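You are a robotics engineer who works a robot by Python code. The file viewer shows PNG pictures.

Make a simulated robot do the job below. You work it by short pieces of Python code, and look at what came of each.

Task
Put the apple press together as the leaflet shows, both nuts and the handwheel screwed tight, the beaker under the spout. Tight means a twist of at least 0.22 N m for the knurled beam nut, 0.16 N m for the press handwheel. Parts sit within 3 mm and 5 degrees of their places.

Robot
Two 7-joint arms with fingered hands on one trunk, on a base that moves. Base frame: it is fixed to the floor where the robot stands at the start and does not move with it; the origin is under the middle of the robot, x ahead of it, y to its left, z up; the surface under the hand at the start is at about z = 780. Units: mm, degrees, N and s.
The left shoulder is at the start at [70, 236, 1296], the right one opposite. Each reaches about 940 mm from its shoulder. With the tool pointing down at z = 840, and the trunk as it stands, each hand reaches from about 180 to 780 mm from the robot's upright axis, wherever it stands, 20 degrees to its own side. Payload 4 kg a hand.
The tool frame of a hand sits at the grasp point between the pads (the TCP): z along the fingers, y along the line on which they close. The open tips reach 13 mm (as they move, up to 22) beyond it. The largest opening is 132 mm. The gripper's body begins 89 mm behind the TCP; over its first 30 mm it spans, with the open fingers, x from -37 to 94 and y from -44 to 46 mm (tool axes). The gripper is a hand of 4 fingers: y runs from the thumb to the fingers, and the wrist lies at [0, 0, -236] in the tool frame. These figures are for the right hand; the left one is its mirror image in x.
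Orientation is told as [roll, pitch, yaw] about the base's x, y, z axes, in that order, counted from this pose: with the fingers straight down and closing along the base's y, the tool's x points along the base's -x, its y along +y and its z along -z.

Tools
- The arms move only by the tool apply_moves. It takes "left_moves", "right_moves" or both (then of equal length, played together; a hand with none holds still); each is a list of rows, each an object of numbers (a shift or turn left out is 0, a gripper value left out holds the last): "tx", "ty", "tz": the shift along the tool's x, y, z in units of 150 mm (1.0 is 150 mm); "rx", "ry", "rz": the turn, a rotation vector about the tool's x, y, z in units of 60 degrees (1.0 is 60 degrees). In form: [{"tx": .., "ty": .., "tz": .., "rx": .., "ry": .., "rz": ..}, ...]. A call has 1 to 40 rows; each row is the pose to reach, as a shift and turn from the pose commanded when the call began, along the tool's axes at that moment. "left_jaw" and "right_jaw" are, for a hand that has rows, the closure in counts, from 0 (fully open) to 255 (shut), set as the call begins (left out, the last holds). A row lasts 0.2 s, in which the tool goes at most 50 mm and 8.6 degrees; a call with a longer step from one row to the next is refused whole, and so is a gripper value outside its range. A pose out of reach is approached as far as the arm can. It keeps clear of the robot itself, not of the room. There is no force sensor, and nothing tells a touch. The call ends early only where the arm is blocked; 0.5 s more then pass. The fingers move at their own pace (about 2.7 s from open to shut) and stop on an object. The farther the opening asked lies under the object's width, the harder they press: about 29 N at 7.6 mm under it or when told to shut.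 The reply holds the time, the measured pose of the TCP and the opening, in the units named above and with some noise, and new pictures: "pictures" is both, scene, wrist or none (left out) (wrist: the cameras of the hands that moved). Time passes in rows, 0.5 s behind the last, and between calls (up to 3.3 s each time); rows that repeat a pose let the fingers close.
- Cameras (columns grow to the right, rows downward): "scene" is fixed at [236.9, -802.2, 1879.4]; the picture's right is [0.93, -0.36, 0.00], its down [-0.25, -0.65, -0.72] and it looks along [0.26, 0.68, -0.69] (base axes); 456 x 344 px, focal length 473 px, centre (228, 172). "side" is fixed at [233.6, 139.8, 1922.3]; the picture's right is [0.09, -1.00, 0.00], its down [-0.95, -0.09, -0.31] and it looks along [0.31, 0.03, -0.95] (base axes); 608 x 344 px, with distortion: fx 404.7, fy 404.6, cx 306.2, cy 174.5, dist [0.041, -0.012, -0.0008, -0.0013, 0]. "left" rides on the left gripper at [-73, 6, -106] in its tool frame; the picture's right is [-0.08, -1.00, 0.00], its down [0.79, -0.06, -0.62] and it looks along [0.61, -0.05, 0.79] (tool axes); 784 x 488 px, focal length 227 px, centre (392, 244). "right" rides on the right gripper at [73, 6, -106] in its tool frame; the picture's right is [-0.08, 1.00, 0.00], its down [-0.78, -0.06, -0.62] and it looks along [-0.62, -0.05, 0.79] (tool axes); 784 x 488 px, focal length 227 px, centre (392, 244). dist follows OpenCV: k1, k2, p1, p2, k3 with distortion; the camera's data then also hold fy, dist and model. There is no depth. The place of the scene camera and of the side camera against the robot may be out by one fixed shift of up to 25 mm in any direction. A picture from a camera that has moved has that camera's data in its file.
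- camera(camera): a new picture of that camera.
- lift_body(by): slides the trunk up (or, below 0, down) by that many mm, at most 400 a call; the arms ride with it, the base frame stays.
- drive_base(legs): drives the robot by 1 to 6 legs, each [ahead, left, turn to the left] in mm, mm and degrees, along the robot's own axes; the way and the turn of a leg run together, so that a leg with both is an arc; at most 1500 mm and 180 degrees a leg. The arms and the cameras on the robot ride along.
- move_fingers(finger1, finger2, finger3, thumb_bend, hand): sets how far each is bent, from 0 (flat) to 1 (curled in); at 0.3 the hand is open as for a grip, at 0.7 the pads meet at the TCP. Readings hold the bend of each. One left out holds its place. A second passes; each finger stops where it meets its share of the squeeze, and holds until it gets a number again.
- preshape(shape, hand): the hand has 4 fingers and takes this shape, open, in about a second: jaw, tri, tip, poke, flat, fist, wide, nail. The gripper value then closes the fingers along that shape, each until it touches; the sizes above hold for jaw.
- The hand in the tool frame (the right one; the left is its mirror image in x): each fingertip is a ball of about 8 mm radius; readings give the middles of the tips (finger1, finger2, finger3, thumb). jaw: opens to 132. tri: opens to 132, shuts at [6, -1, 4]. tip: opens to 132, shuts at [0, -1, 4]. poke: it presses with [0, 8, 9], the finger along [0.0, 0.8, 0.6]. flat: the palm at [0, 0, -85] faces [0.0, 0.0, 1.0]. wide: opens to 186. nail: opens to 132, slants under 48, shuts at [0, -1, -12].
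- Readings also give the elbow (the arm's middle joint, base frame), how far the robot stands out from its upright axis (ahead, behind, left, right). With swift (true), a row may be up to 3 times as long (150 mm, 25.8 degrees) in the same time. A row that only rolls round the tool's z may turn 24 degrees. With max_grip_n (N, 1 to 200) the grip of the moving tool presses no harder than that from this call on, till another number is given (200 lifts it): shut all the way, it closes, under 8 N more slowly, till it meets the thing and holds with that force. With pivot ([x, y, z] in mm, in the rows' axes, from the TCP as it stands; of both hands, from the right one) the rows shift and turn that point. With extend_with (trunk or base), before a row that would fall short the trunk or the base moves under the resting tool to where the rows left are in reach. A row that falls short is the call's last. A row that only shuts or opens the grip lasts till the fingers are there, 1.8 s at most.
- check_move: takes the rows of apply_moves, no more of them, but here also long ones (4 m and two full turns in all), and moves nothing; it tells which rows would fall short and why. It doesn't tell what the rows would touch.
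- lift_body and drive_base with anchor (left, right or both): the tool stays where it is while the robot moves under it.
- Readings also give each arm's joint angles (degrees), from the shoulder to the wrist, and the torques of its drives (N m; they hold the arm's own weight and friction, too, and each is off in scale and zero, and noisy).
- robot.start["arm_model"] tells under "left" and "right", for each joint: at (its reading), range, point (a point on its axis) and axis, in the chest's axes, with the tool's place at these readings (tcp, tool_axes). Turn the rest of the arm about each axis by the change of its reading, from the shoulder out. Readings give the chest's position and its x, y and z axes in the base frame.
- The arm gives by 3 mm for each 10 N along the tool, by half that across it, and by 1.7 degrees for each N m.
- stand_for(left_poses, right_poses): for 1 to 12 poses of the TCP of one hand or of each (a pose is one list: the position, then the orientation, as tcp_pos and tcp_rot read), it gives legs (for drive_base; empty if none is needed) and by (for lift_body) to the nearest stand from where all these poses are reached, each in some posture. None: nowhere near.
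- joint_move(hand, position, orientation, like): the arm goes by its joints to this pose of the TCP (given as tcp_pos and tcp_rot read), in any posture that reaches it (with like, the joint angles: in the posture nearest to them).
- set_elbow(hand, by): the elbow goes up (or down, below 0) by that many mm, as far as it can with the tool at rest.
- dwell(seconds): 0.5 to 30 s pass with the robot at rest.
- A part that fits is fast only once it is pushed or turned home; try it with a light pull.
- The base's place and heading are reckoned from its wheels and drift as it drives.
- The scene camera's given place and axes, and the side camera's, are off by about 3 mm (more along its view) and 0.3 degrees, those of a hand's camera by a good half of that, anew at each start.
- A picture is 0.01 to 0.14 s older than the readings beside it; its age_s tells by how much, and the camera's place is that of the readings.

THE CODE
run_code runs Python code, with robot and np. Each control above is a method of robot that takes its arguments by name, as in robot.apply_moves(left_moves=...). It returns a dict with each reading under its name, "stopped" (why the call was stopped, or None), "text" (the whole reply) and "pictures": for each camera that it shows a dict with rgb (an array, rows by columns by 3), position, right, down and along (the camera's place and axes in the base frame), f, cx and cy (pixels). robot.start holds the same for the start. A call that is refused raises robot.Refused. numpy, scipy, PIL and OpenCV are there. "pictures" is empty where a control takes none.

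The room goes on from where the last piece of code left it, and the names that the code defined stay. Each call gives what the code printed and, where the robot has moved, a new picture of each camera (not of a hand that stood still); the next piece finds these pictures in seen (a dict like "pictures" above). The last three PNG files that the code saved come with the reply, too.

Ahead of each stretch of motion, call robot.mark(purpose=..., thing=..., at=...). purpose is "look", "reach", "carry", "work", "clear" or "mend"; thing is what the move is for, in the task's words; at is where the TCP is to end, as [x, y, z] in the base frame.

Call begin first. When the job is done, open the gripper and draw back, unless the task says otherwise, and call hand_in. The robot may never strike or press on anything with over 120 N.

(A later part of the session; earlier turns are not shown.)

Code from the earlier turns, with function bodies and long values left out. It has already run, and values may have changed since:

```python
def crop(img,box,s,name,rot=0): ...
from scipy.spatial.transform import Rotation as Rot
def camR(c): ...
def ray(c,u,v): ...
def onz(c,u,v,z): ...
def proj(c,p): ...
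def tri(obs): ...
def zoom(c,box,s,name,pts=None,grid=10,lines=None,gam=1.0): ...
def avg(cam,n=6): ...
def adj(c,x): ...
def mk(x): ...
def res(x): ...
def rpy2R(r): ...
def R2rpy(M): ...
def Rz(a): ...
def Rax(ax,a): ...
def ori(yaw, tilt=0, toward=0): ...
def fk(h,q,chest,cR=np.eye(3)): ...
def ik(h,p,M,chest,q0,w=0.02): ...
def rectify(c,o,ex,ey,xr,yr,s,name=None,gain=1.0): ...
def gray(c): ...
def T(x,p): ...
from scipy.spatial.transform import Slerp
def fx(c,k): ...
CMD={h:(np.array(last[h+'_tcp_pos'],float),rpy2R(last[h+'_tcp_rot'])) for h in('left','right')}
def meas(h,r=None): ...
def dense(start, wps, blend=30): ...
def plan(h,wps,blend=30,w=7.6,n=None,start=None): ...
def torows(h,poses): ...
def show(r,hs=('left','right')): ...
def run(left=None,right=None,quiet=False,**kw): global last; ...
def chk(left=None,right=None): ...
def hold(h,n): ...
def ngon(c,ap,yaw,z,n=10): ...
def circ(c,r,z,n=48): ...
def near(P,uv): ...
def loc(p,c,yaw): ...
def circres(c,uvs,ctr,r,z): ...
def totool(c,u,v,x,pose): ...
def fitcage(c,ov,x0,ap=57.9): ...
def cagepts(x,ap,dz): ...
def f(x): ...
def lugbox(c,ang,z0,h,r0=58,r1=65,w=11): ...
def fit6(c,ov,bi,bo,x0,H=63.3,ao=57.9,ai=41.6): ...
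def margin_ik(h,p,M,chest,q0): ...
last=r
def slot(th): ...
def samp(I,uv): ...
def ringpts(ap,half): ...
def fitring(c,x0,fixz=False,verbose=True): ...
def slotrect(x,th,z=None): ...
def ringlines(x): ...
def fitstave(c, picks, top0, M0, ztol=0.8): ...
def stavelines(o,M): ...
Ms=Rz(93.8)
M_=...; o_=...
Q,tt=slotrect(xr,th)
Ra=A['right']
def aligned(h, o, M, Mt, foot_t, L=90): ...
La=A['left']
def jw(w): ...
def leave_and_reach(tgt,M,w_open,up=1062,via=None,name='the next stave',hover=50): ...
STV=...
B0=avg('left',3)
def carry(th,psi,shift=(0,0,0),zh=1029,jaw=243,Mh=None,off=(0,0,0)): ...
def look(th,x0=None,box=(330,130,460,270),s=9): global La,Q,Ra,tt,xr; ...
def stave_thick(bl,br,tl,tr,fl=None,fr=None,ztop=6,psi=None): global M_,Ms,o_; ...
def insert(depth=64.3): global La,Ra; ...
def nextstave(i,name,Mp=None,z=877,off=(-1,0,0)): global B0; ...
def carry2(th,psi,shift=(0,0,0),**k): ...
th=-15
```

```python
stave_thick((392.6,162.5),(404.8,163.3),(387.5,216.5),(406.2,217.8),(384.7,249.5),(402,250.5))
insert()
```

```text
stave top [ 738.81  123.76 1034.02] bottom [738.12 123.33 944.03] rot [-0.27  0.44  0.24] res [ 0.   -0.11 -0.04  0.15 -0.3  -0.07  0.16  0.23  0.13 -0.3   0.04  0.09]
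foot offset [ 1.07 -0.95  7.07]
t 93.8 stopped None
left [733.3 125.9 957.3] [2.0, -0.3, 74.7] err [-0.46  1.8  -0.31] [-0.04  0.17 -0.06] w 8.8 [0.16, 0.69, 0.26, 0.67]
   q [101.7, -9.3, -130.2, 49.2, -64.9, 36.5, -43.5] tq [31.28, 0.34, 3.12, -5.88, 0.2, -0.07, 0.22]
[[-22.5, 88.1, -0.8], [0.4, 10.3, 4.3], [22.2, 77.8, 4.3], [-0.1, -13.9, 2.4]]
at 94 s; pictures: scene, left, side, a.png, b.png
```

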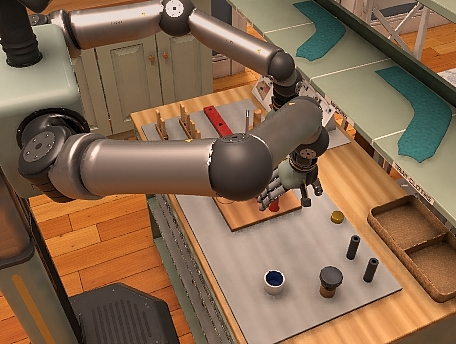

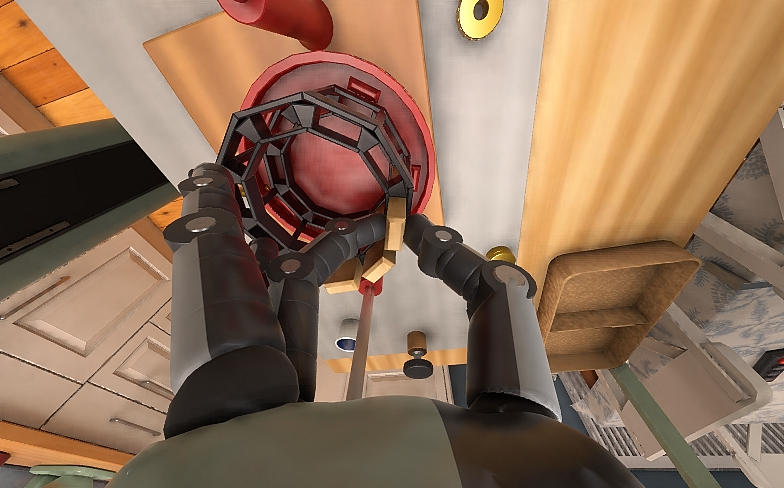

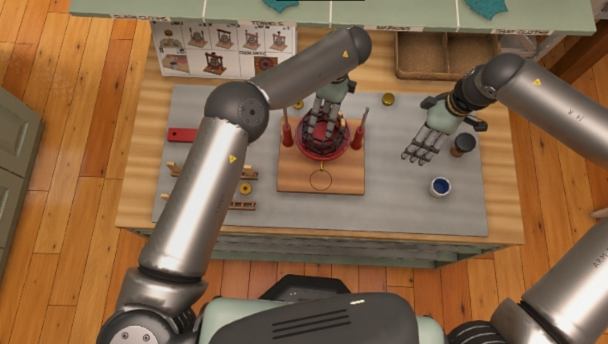

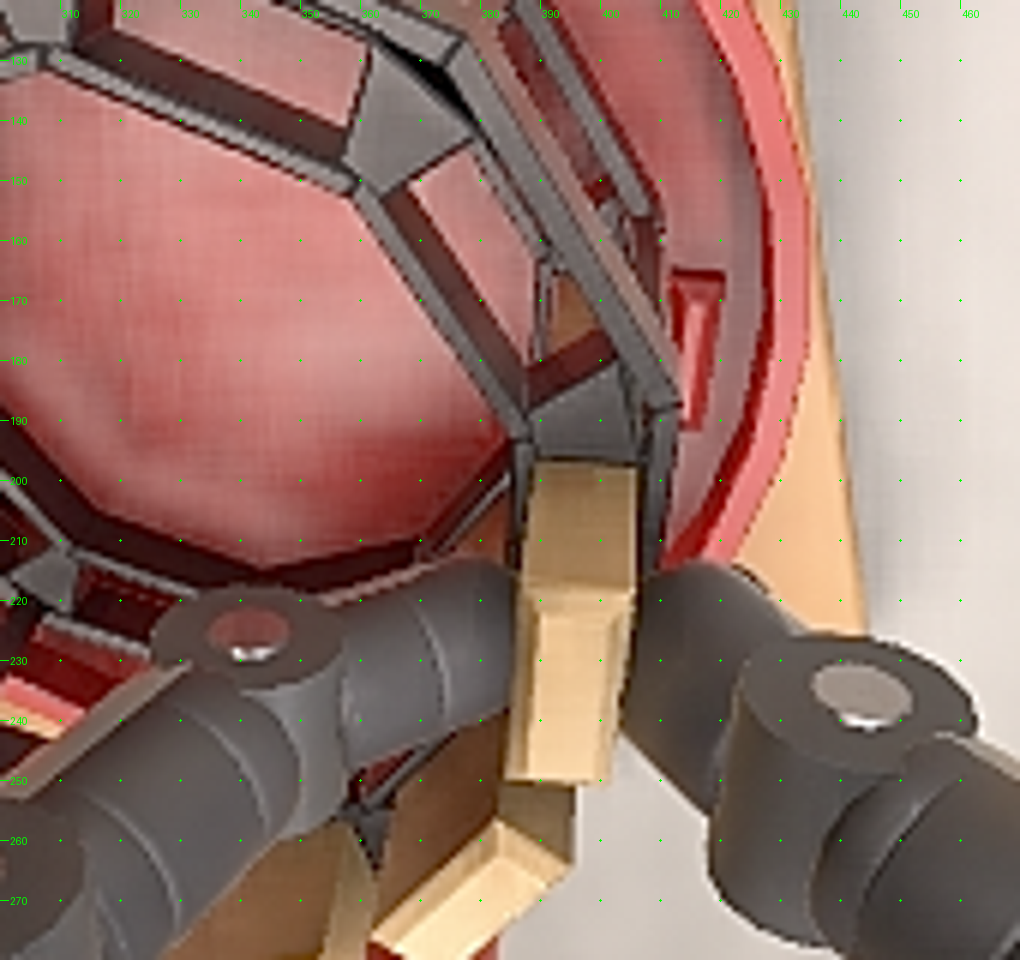

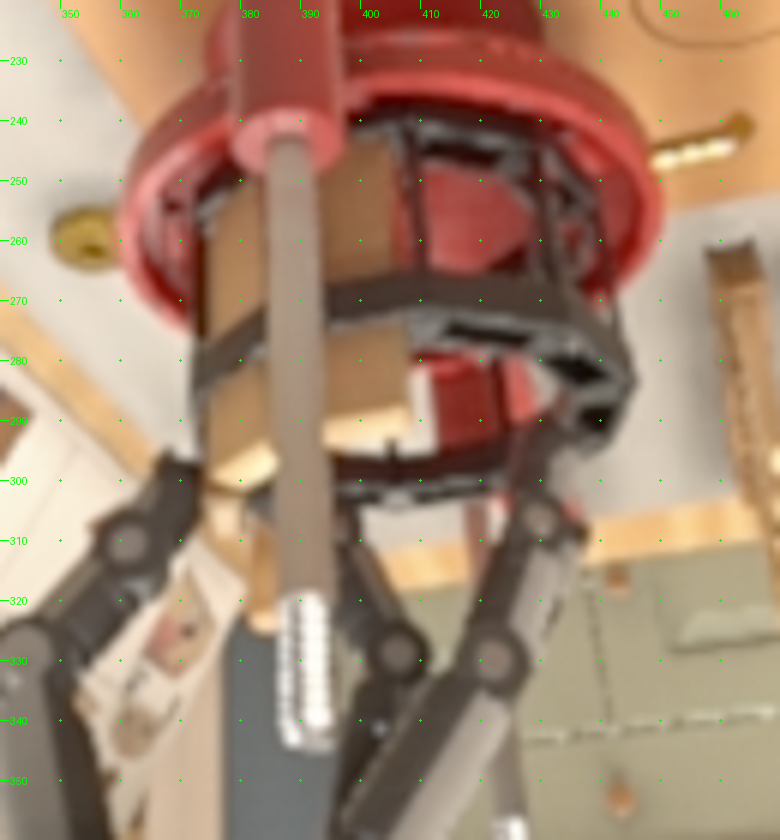

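```python
nextstave(6,'the fourth stave',off=(-1.6,0,0))
```

```text
t 100.6 stopped None
left [478.5 486.4 876.3] [0.0, -0.1, 92.8] err [ 1.7  0.8 -0.7] [0.1 0.  0.1] w 24.2 [0.01, 0.62, 0.01, 0.63]
   q [101.4, 70.1, -125.8, 121.1, -66.2, -9.4, -39.5] tq [14.0, -3.67, 6.21, -0.21, 0.04, 0.02, 0.2]
at 101 s; pictures: scene, left, side, a.png, b.png
```

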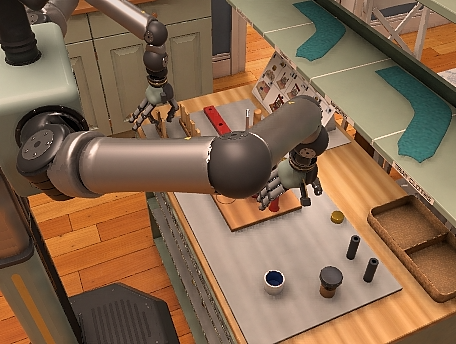

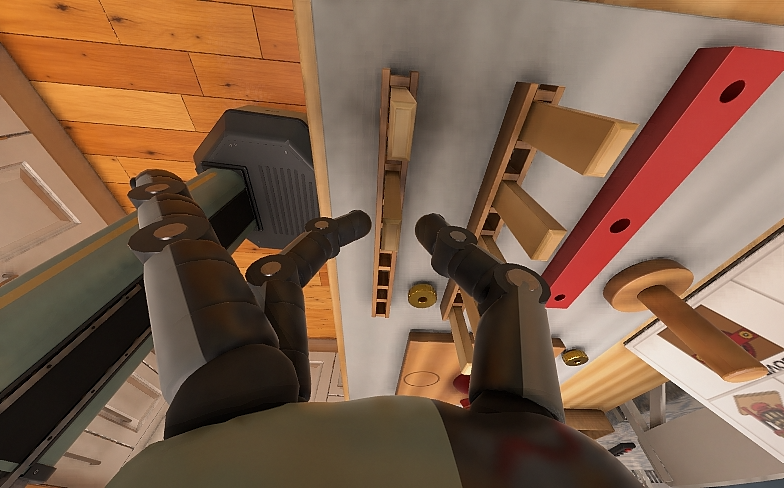

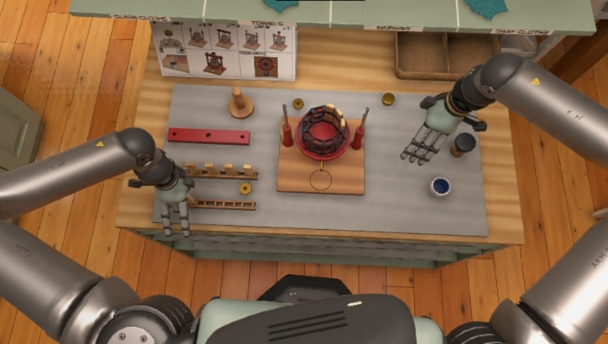

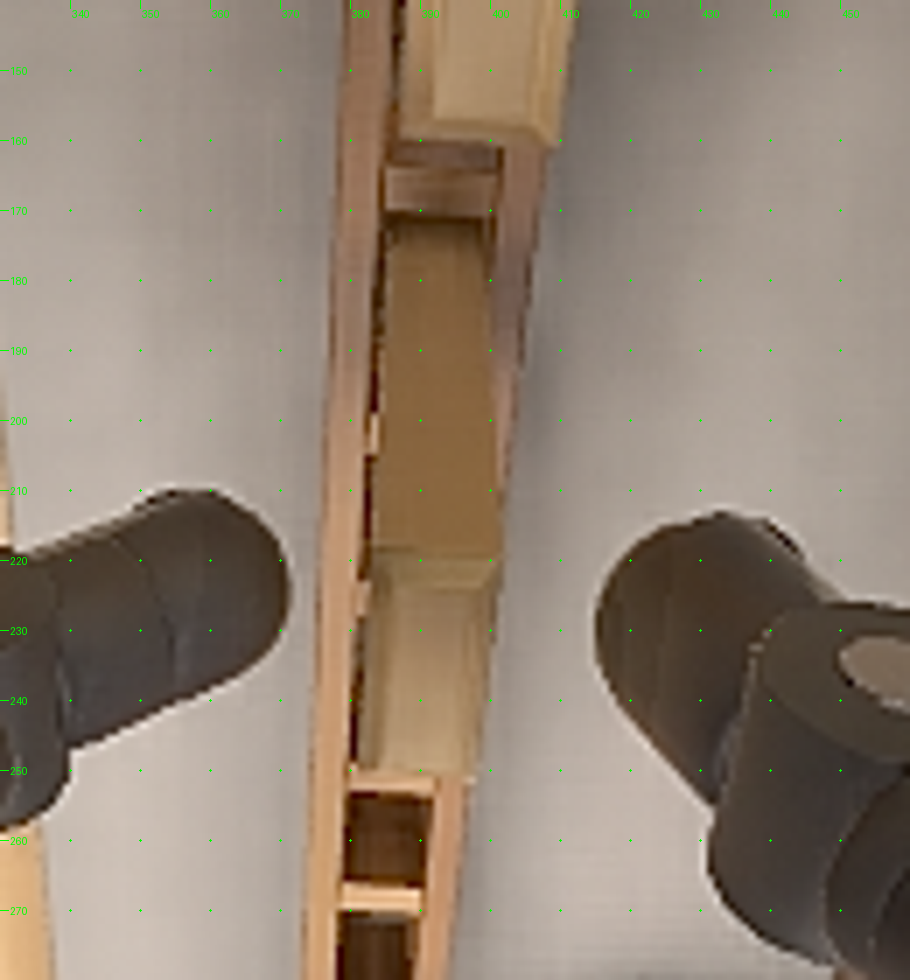

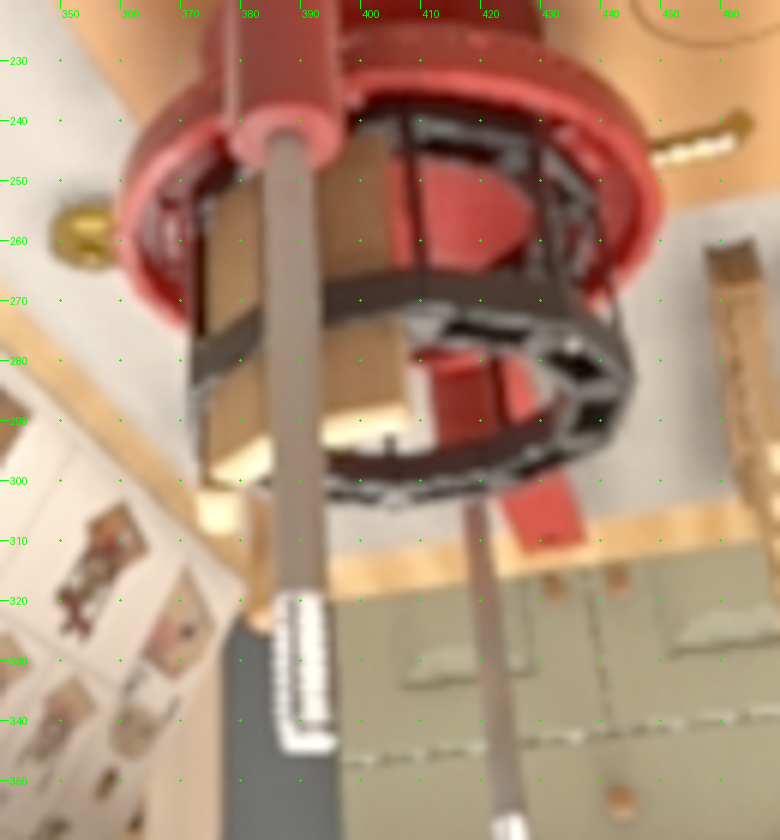

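```python
CC=np.array([689.6,136.6]);th=21;carry2(th,th+90,shift=(-.5,0,0))
```

```text
grip 6.8 [[-22.9, 89.4, -0.7], [0.3, 12.0, 4.6], [23.5, 86.8, -0.9], [0.1, -11.2, 2.2]]
t 106.8 stopped None
left [ 735.6  149.7 1028.5] [2.0, 0.0, 110.9] err [ 1.79 -2.59 -0.5 ] [ 0.07 -0.19 -0.1 ] w 6.1 [0.2, 0.68, 0.2, 0.69]
   q [108.1, -3.0, -123.7, 54.0, -72.1, 36.5, -12.3] tq [31.46, 1.03, 4.69, -5.62, 0.18, -0.09, 0.14]
[[-23.7, 84.5, -0.5], [0.3, 12.0, 4.6], [22.7, 84.7, 0.2], [-0.7, -10.8, 4.6]]
ring [689.4  137.93  21.01 937.12] score 66.6
slot [735.42 155.6  937.12] 21.00626738403301
at 107 s; pictures: scene, left, side, a.png, b.png
```

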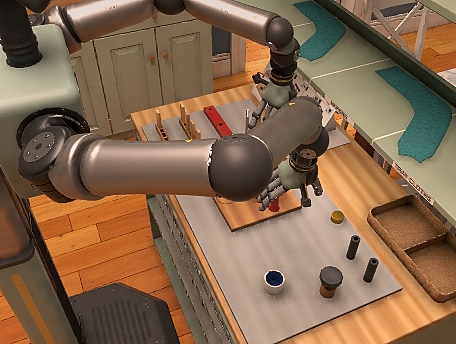

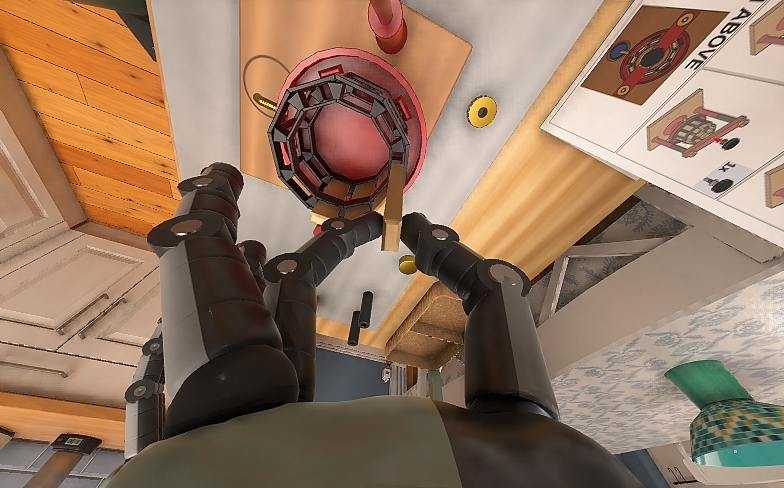

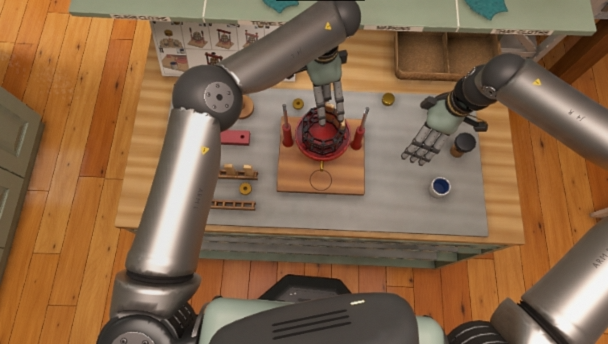

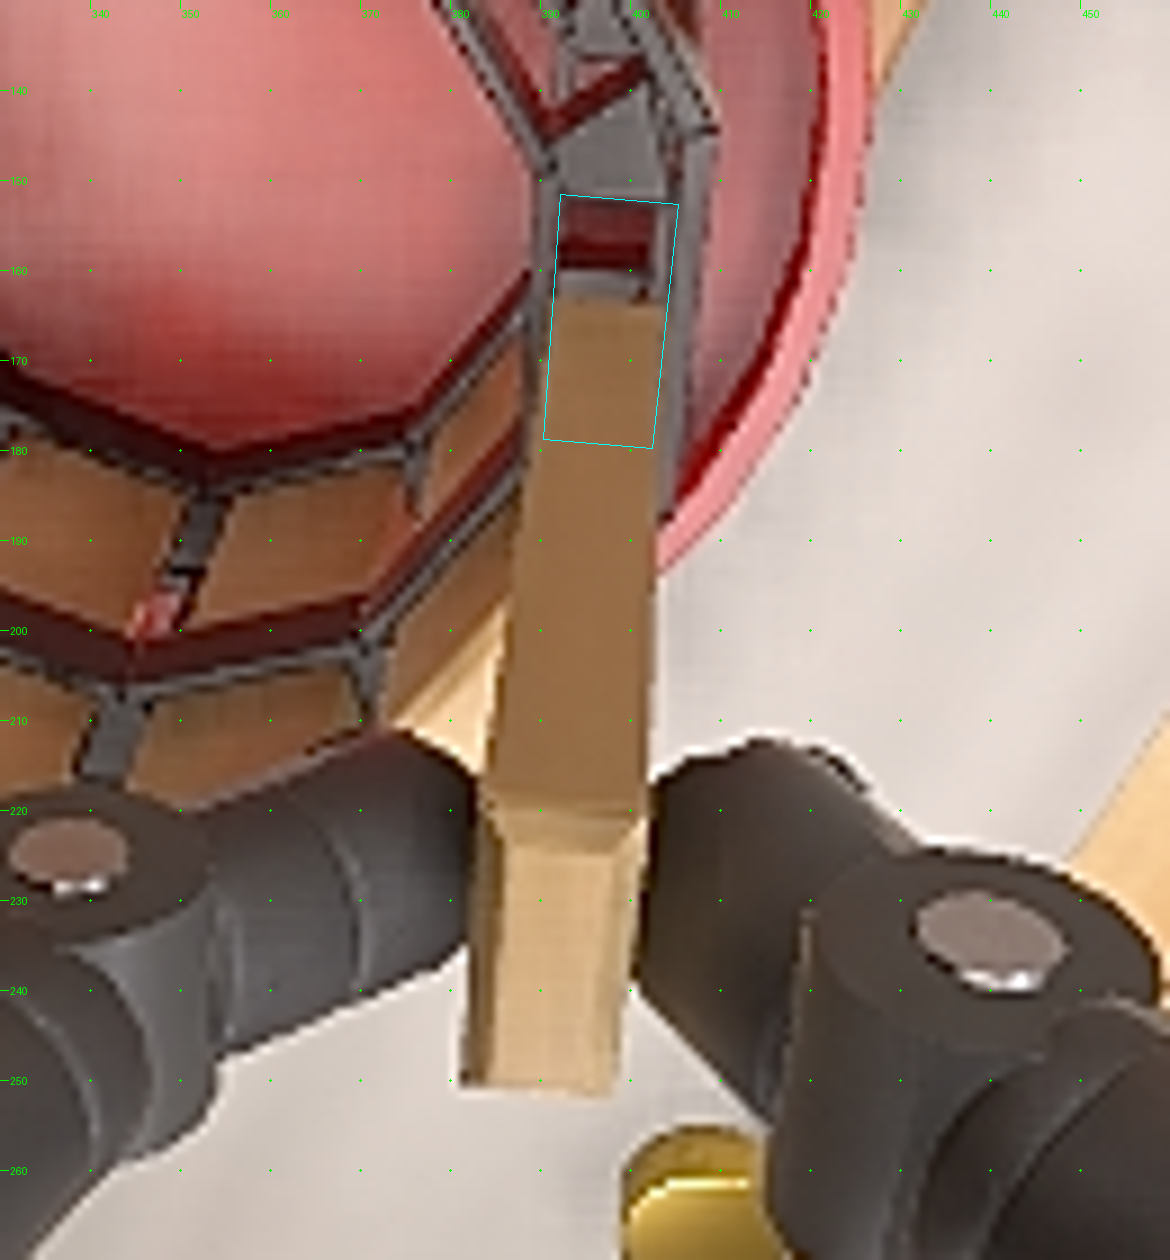

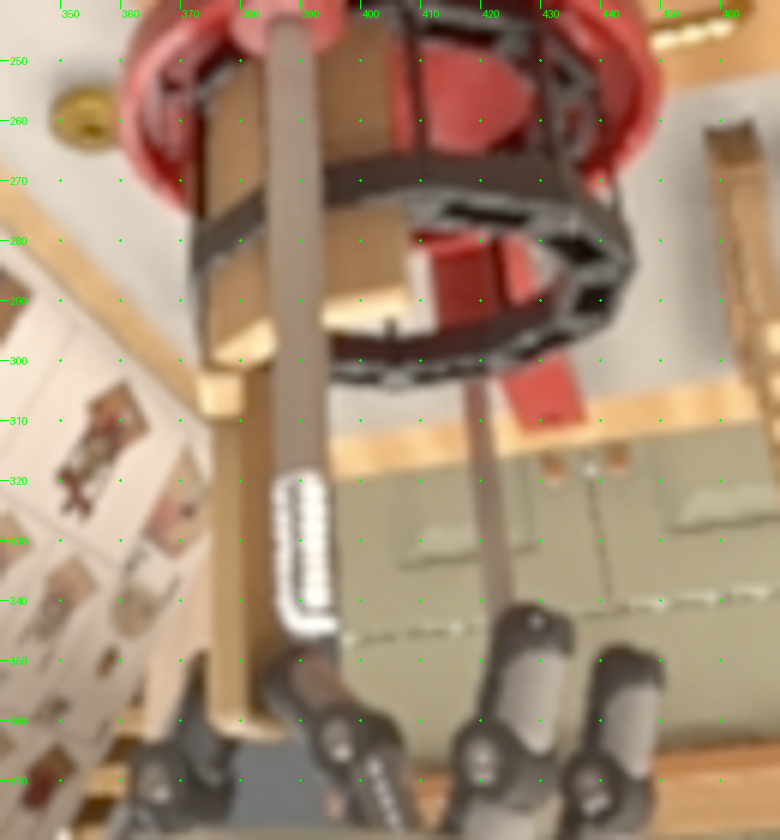

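```python
stave_thick((391,163),(403.6,164),(383.7,218.3),(402.3,219.7),(381,250.7),(398.3,252))
insert()
```

```text
stave top [ 736.05  149.78 1035.06] bottom [736.71 150.39 945.07] rot [ 0.39 -0.42 -0.43] res [ 0.21 -0.07 -0.25  0.11 -0.31 -0.12  0.17  0.27  0.18 -0.25  0.01  0.03]
foot offset [-0.67 -5.33  7.95]
t 110.0 stopped None
left [733.2 156.9 956.7] [2.8, 0.1, 111.3] err [ 0.05 -1.16 -0.06] [ 0.08  0.1  -0.13] w 6.8 [0.13, 0.67, 0.12, 0.69]
   q [100.9, -2.1, -124.3, 53.3, -67.8, 31.6, -11.1] tq [31.05, 0.28, 3.11, -5.56, -0.06, 0.08, 0.06]
[[-22.6, 91.7, -3.3], [0.3, 12.0, 4.6], [23.1, 93.2, -4.3], [0.5, -12.3, 4.6]]
at 110 s; pictures: scene, left, side, a.png, b.png
```

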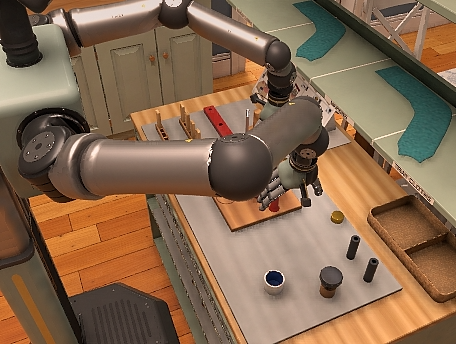

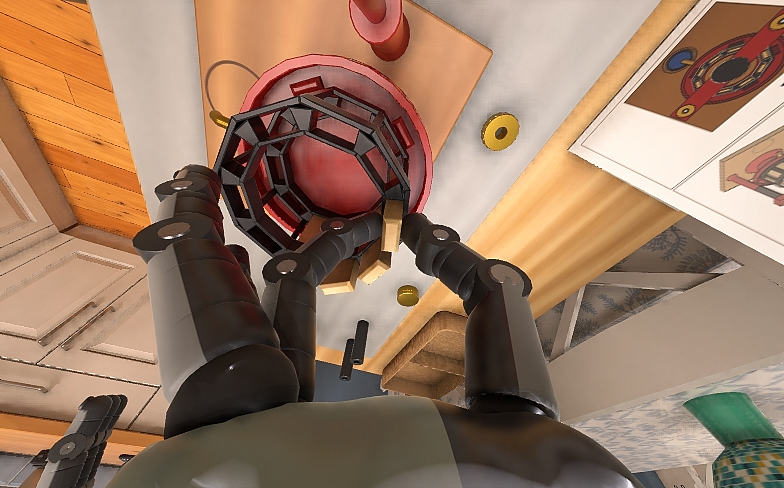

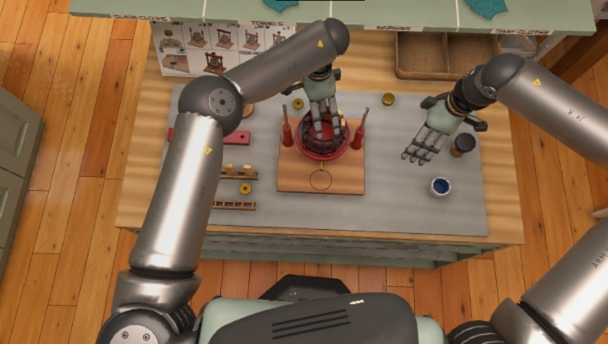

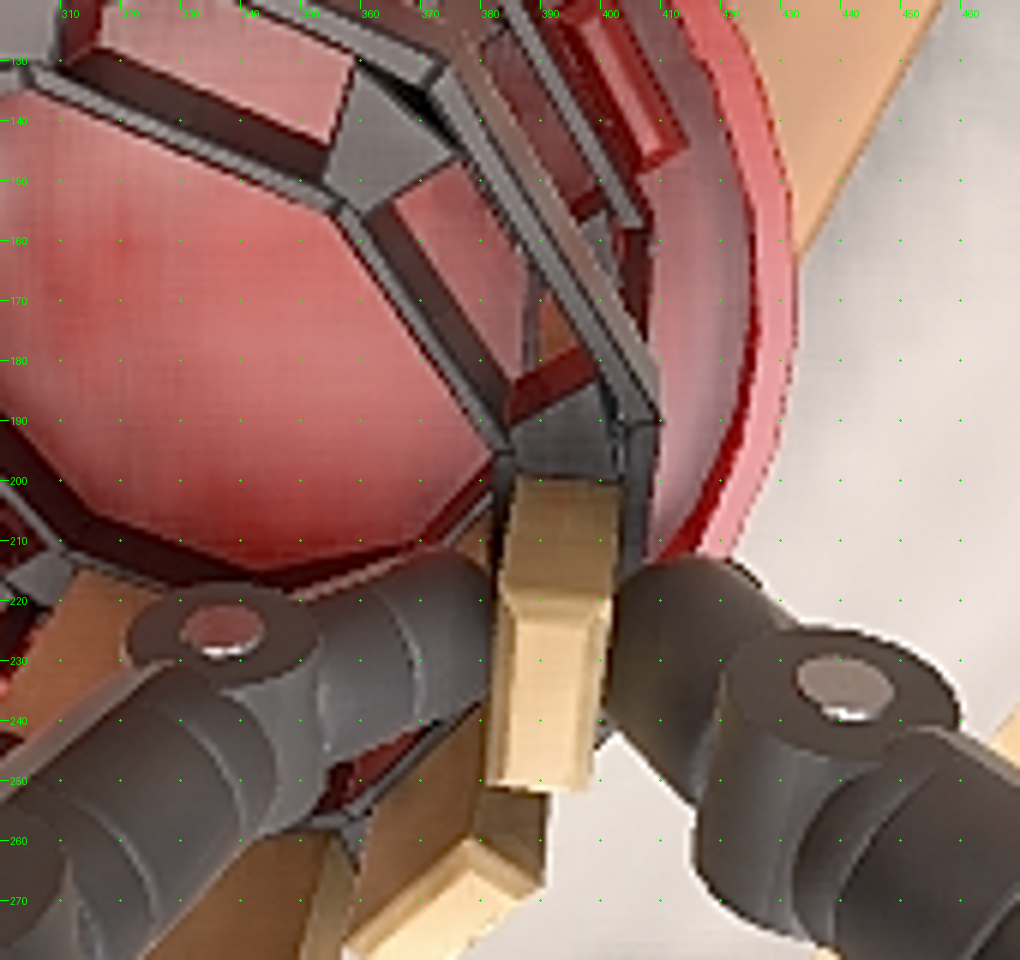

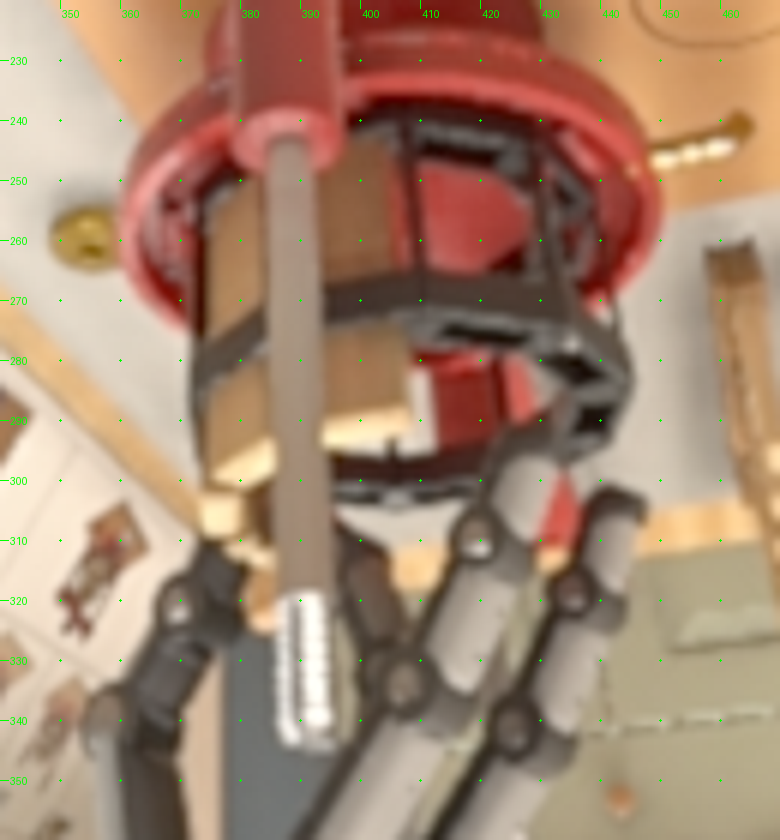

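```python
nextstave(5,'the fifth stave',off=(-2,0.3,0))
```

```text
t 117.0 stopped None
left [474.2 538.2 877.9] [0.0, -0.1, 92.7] err [0.2 0.3 0.9] [ 0.1  0.  -0. ] w 23.0 [0.02, 0.62, 0.01, 0.63]
   q [103.2, 77.3, -125.5, 117.5, -68.3, -7.9, -49.6] tq [13.53, -3.89, 7.07, 0.01, 0.0, -0.12, 0.16]
at 117 s; pictures: scene, left, side, a.png, b.png
```

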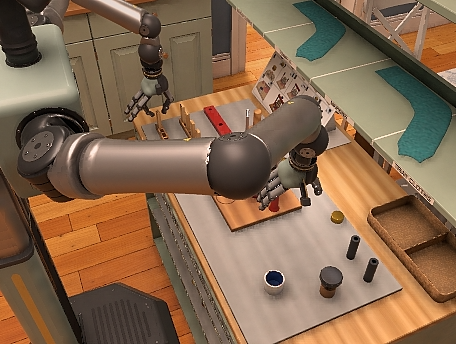

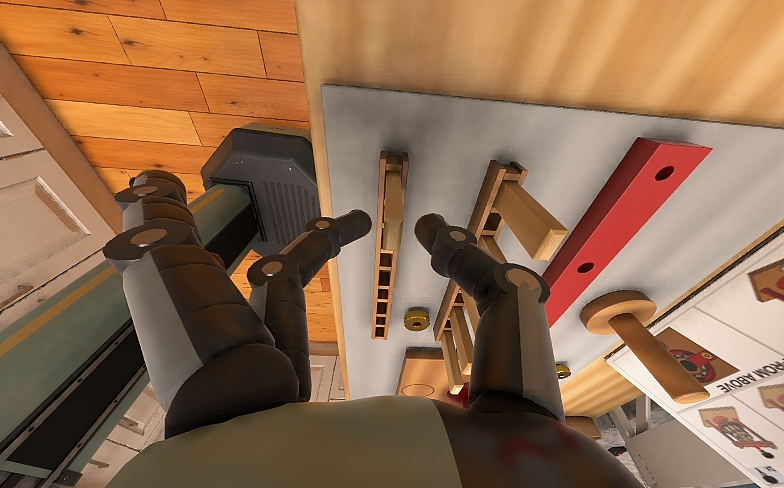

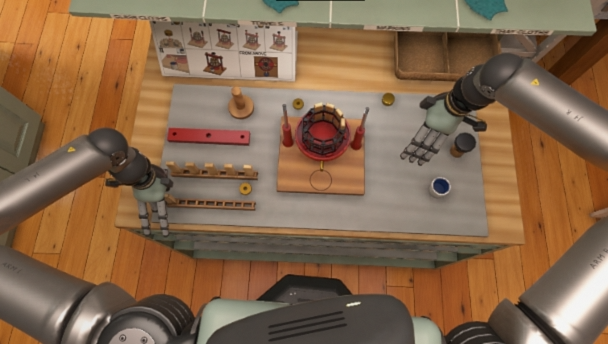

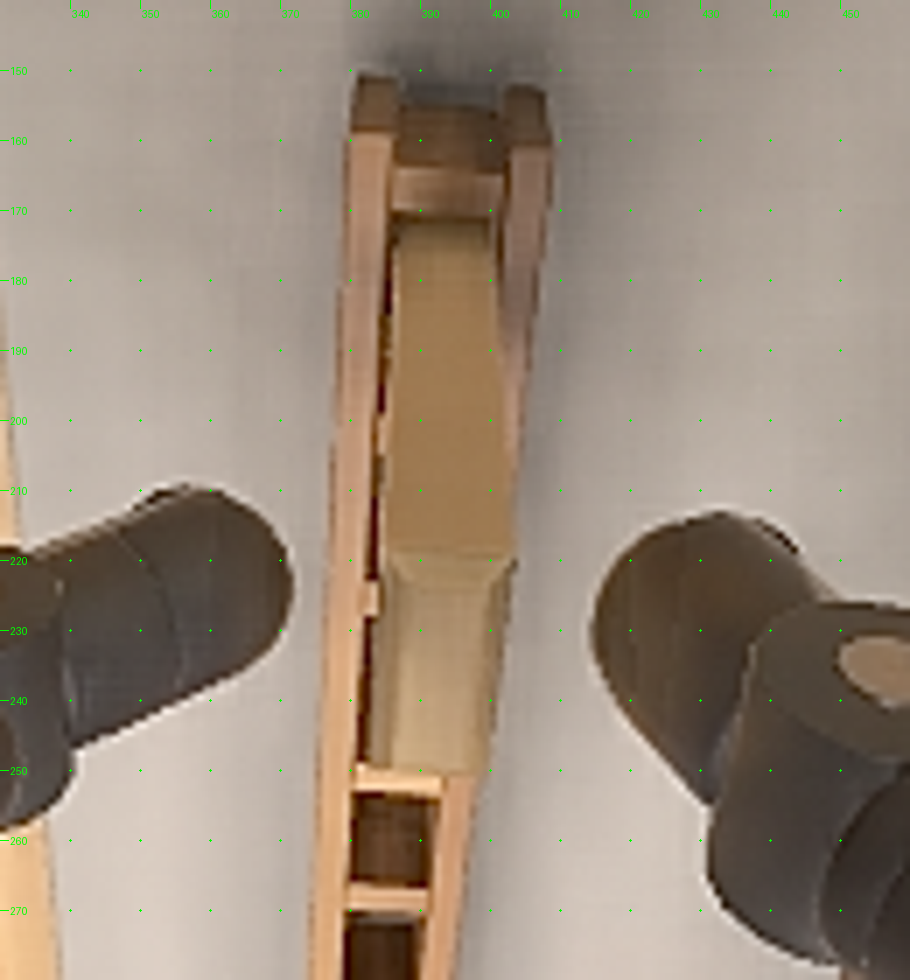

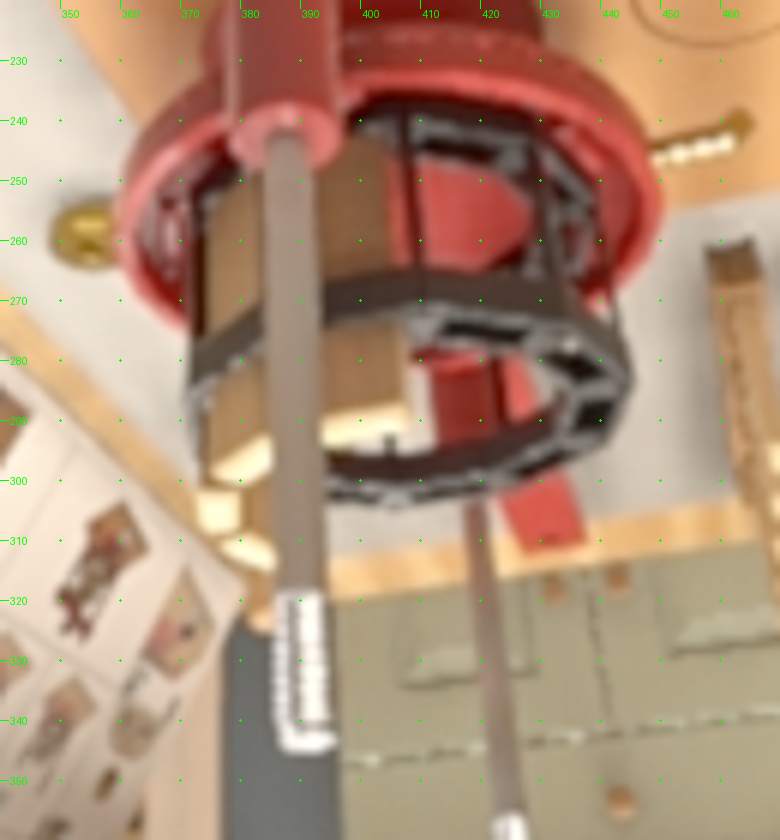

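```python
def shelfgap(h,poses):
    sgn=-1 if h=='left' else 1
    B=np.array([[sgn*x,y,z] for x,y0,y1 in((94,-10,22),(-37,-44,46),(40,-44,46)) for y in(y0,y1) for z in(-89,-125)]+[[x,y,-236] for x,y in((45,0),(-45,0),(0,45),(0,-45),(32,32),(32,-32),(-32,32),(-32,-32))]+[[x,y,-170] for x,y in((45,0),(-45,0),(0,45),(0,-45))],float)
    g=[]
    for p,M in poses:
        W=B@M.T+p;dx=(819.5-0.042*(W[:,1]-137))-W[:,0];dz=np.maximum(1140-W[:,2],W[:,2]-1172)
        g.append(np.hypot(np.maximum(dx,0),np.maximum(dz,0)).min())
    return round(min(g),1)
th=57;psi=-33;CC=np.array([689.6,137.2]);sp=slot(th);Mh=rpy2R([2.2,0,psi]);e=np.r_[sp[:2],0]+Rz(psi)@[-1.2,2.6,0]
p0,M0=CMD['left'];sl=Slerp([0,1],Rot.from_matrix([M0,Mh]))
pl=plan('left',[(p0+[0,0,25],M0,14),(np.r_[p0[:2],1000],M0),([600,215,1068],sl(.72).as_matrix()),(e+[0,0,1066],Mh),(e+[0,0,1040],Mh,18)],blend=35)
print(len(pl),shelfgap('left',pl));chk(pl)
print(margin_ik('left',e+[0,0,960],Mh,np.array(last['chest position']),[101,-2,-124,53,-67,31,-150]))
```

```text
25 13.3
every row is in reach
left fingertips at the last pose, as now bent (base frame): [[791.0, 254.0, 1056.0], [728.0, 198.0, 1036.0], [753.0, 280.0, 1056.0], [706.0, 164.0, 1035.0]]
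(array([ 105.27,    2.68, -126.81,   67.4 ,  -62.91,   25.85, -146.92]), np.float64(20.191271348463744), np.float64(0.0006106614404584884))
at 117 s; pictures: scene, side
```

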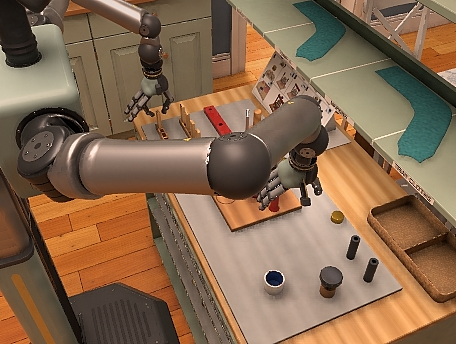

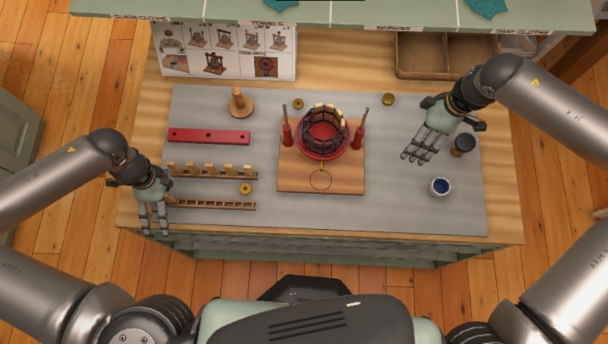

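```python
r=run(hold('left',3),left_jaw=243,max_grip_n=15,quiet=True);print(r['left_width'])
if 4<r['left_width']<13:
    robot.mark(purpose="carry",thing="the fifth stave into the cage",at=[716,178,958])
    r=run(pl);print(r['left_fingertips']);look(th)
```

```text
6.5
t 124.5 stopped None
left [ 717.8  180.1 1039.6] [2.5, 0.1, -32.9] err [ 0.83 -1.45 -0.4 ] [ 0.31 -0.08  0.1 ] w 7.3 [0.1, 0.68, 0.07, 0.68]
   q [116.2, 2.3, -129.1, 71.5, -63.2, 34.2, -144.7] tq [28.91, 0.17, 4.4, -6.44, 0.13, -0.13, 0.16]
[[-23.0, 93.7, -5.7], [0.4, 12.0, 5.0], [22.8, 97.7, -7.2], [0.0, -13.1, 2.8]]
ring [686.79 136.18  21.87 937.74] score 53.6
slot [713.01 177.93 937.74] 57.86925979338306
at 125 s; pictures: scene, left, side, a.png, b.png
```

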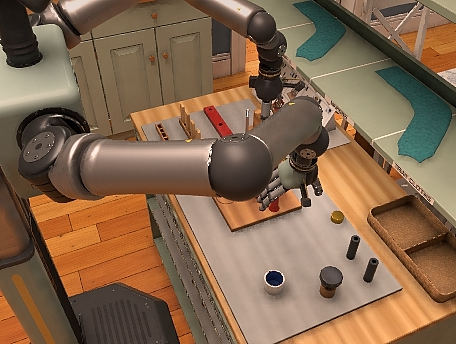

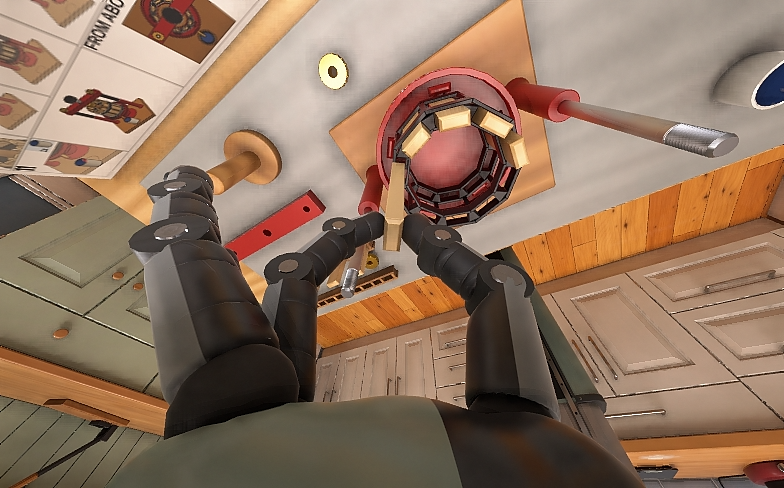

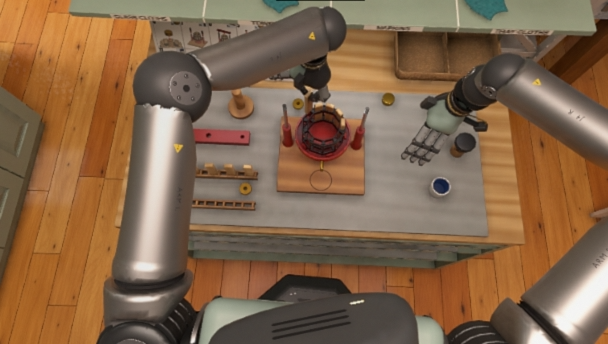

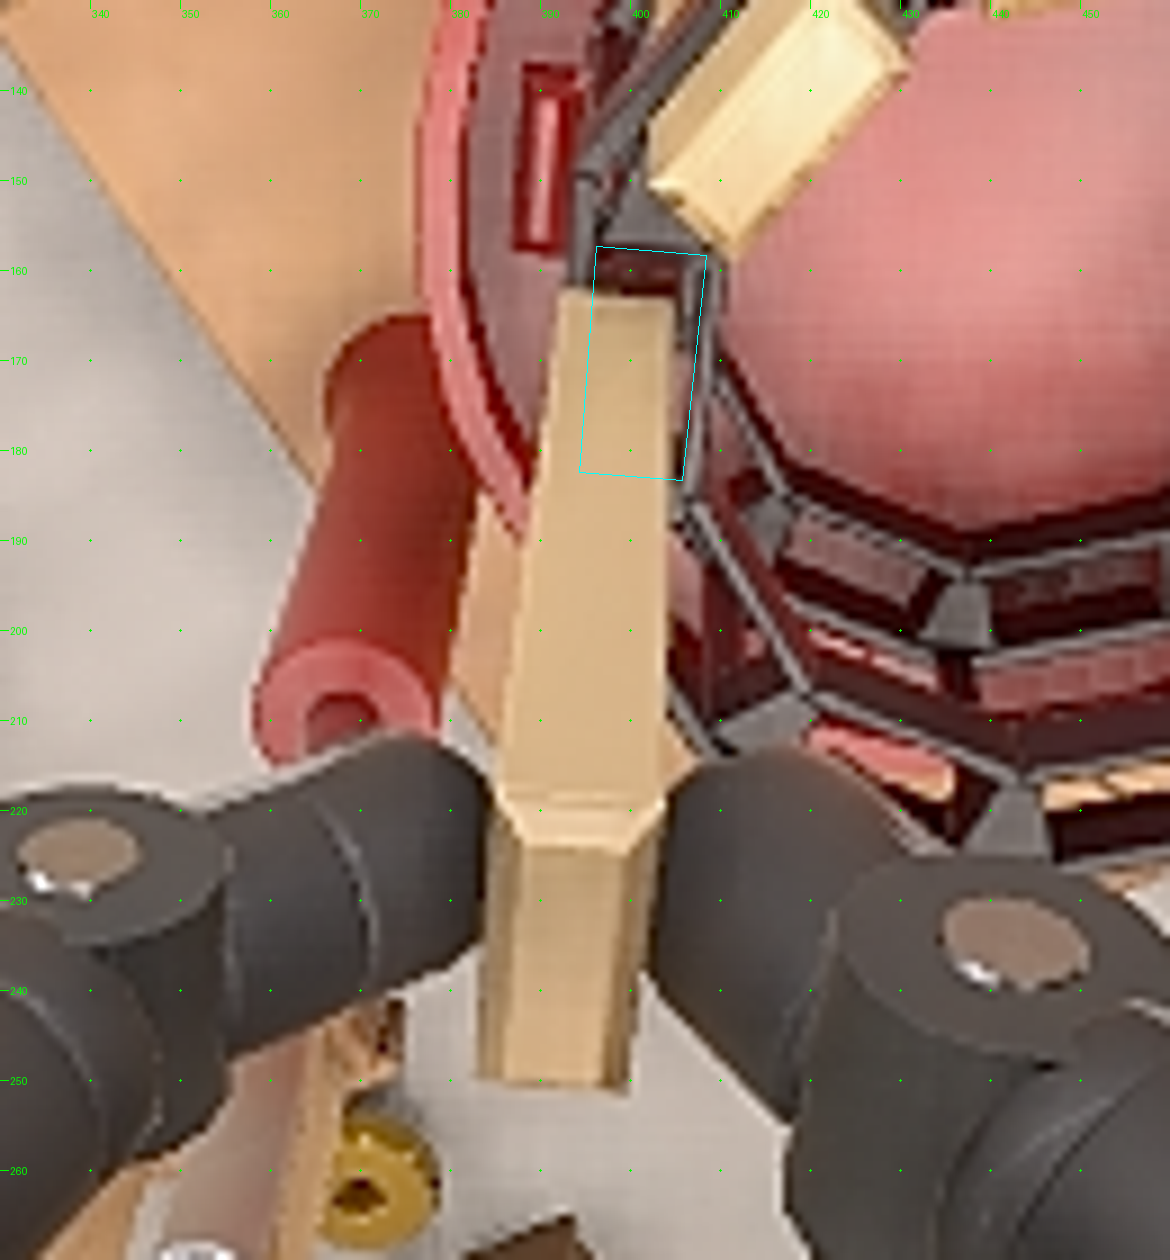

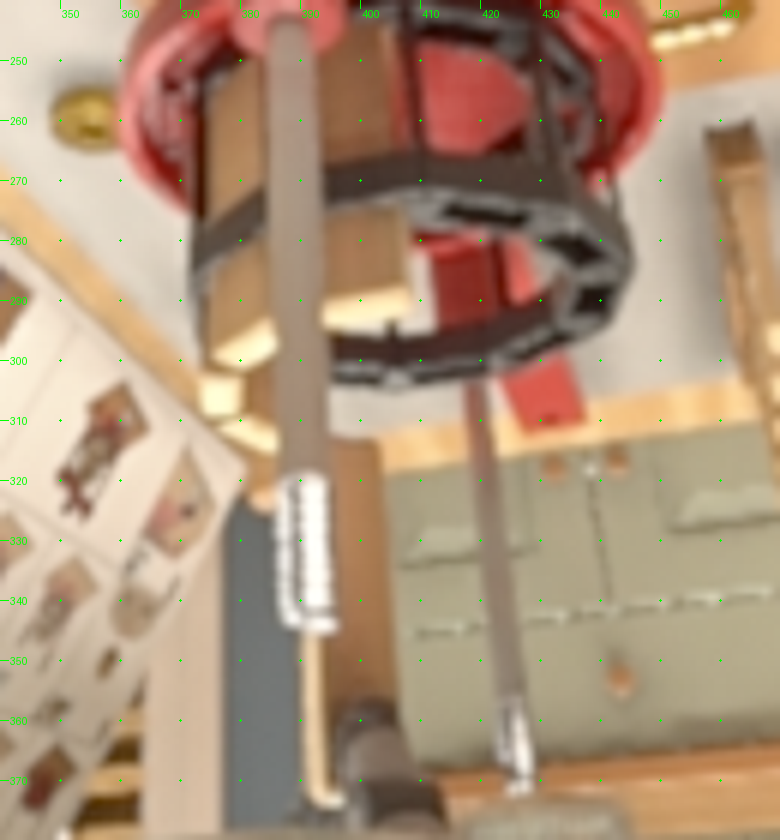

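```python
stave_thick((392.2,162),(404.7,163),(385.3,217.8),(404,219),(383,250),(400,251.5))
def insert(depth=64.3,h0=4):
    global La,Ra
    tg=Q[:4].mean(0)
    p1,M1=aligned('left',o_,M_,Ms,tg+[0,0,h0])
    r=run(plan('left',[(p1,M1,7),(p1+[0,0,-h0-8],M1,7),(p1+[0,0,-h0-38],M1,13),(p1+[0,0,-h0-depth],M1,8)],blend=1.5))
    La=avg('left',2);Ra=avg('right',3)
    zoom(La,(300,120,500,290),5,'a.png',grid=10,gam=.7)
    zoom(Ra,(340,220,470,360),6,'b.png',grid=10,gam=.7)
    print(r['left_fingertips'])
insert(h0=9)
```

```text
stave top [ 717.18  179.65 1046.6 ] bottom [717.7  179.06 956.6 ] rot [-0.38 -0.34 -0.54] res [ 0.16 -0.01 -0.19  0.08 -0.23 -0.1   0.12  0.36  0.03 -0.17  0.11 -0.21]
foot offset [ 3.46 -3.38 18.86]
t 127.8 stopped None
left [714.2 180.3 956.8] [2.4, 0.6, -32.5] err [ 1.45  0.43 -0.04] [ 0.12  0.06 -0.04] w 6.6 [0.2, 0.68, 0.2, 0.68]
   q [107.8, 1.6, -130.9, 70.3, -58.6, 28.0, -142.4] tq [28.47, -0.02, 3.88, -4.74, -0.25, 0.08, 0.08]
[[-22.9, 84.6, 0.0], [0.0, 10.6, 5.1], [23.3, 84.6, 0.3], [0.0, -13.1, 2.8]]
at 128 s; pictures: scene, left, side, a.png, b.png
```

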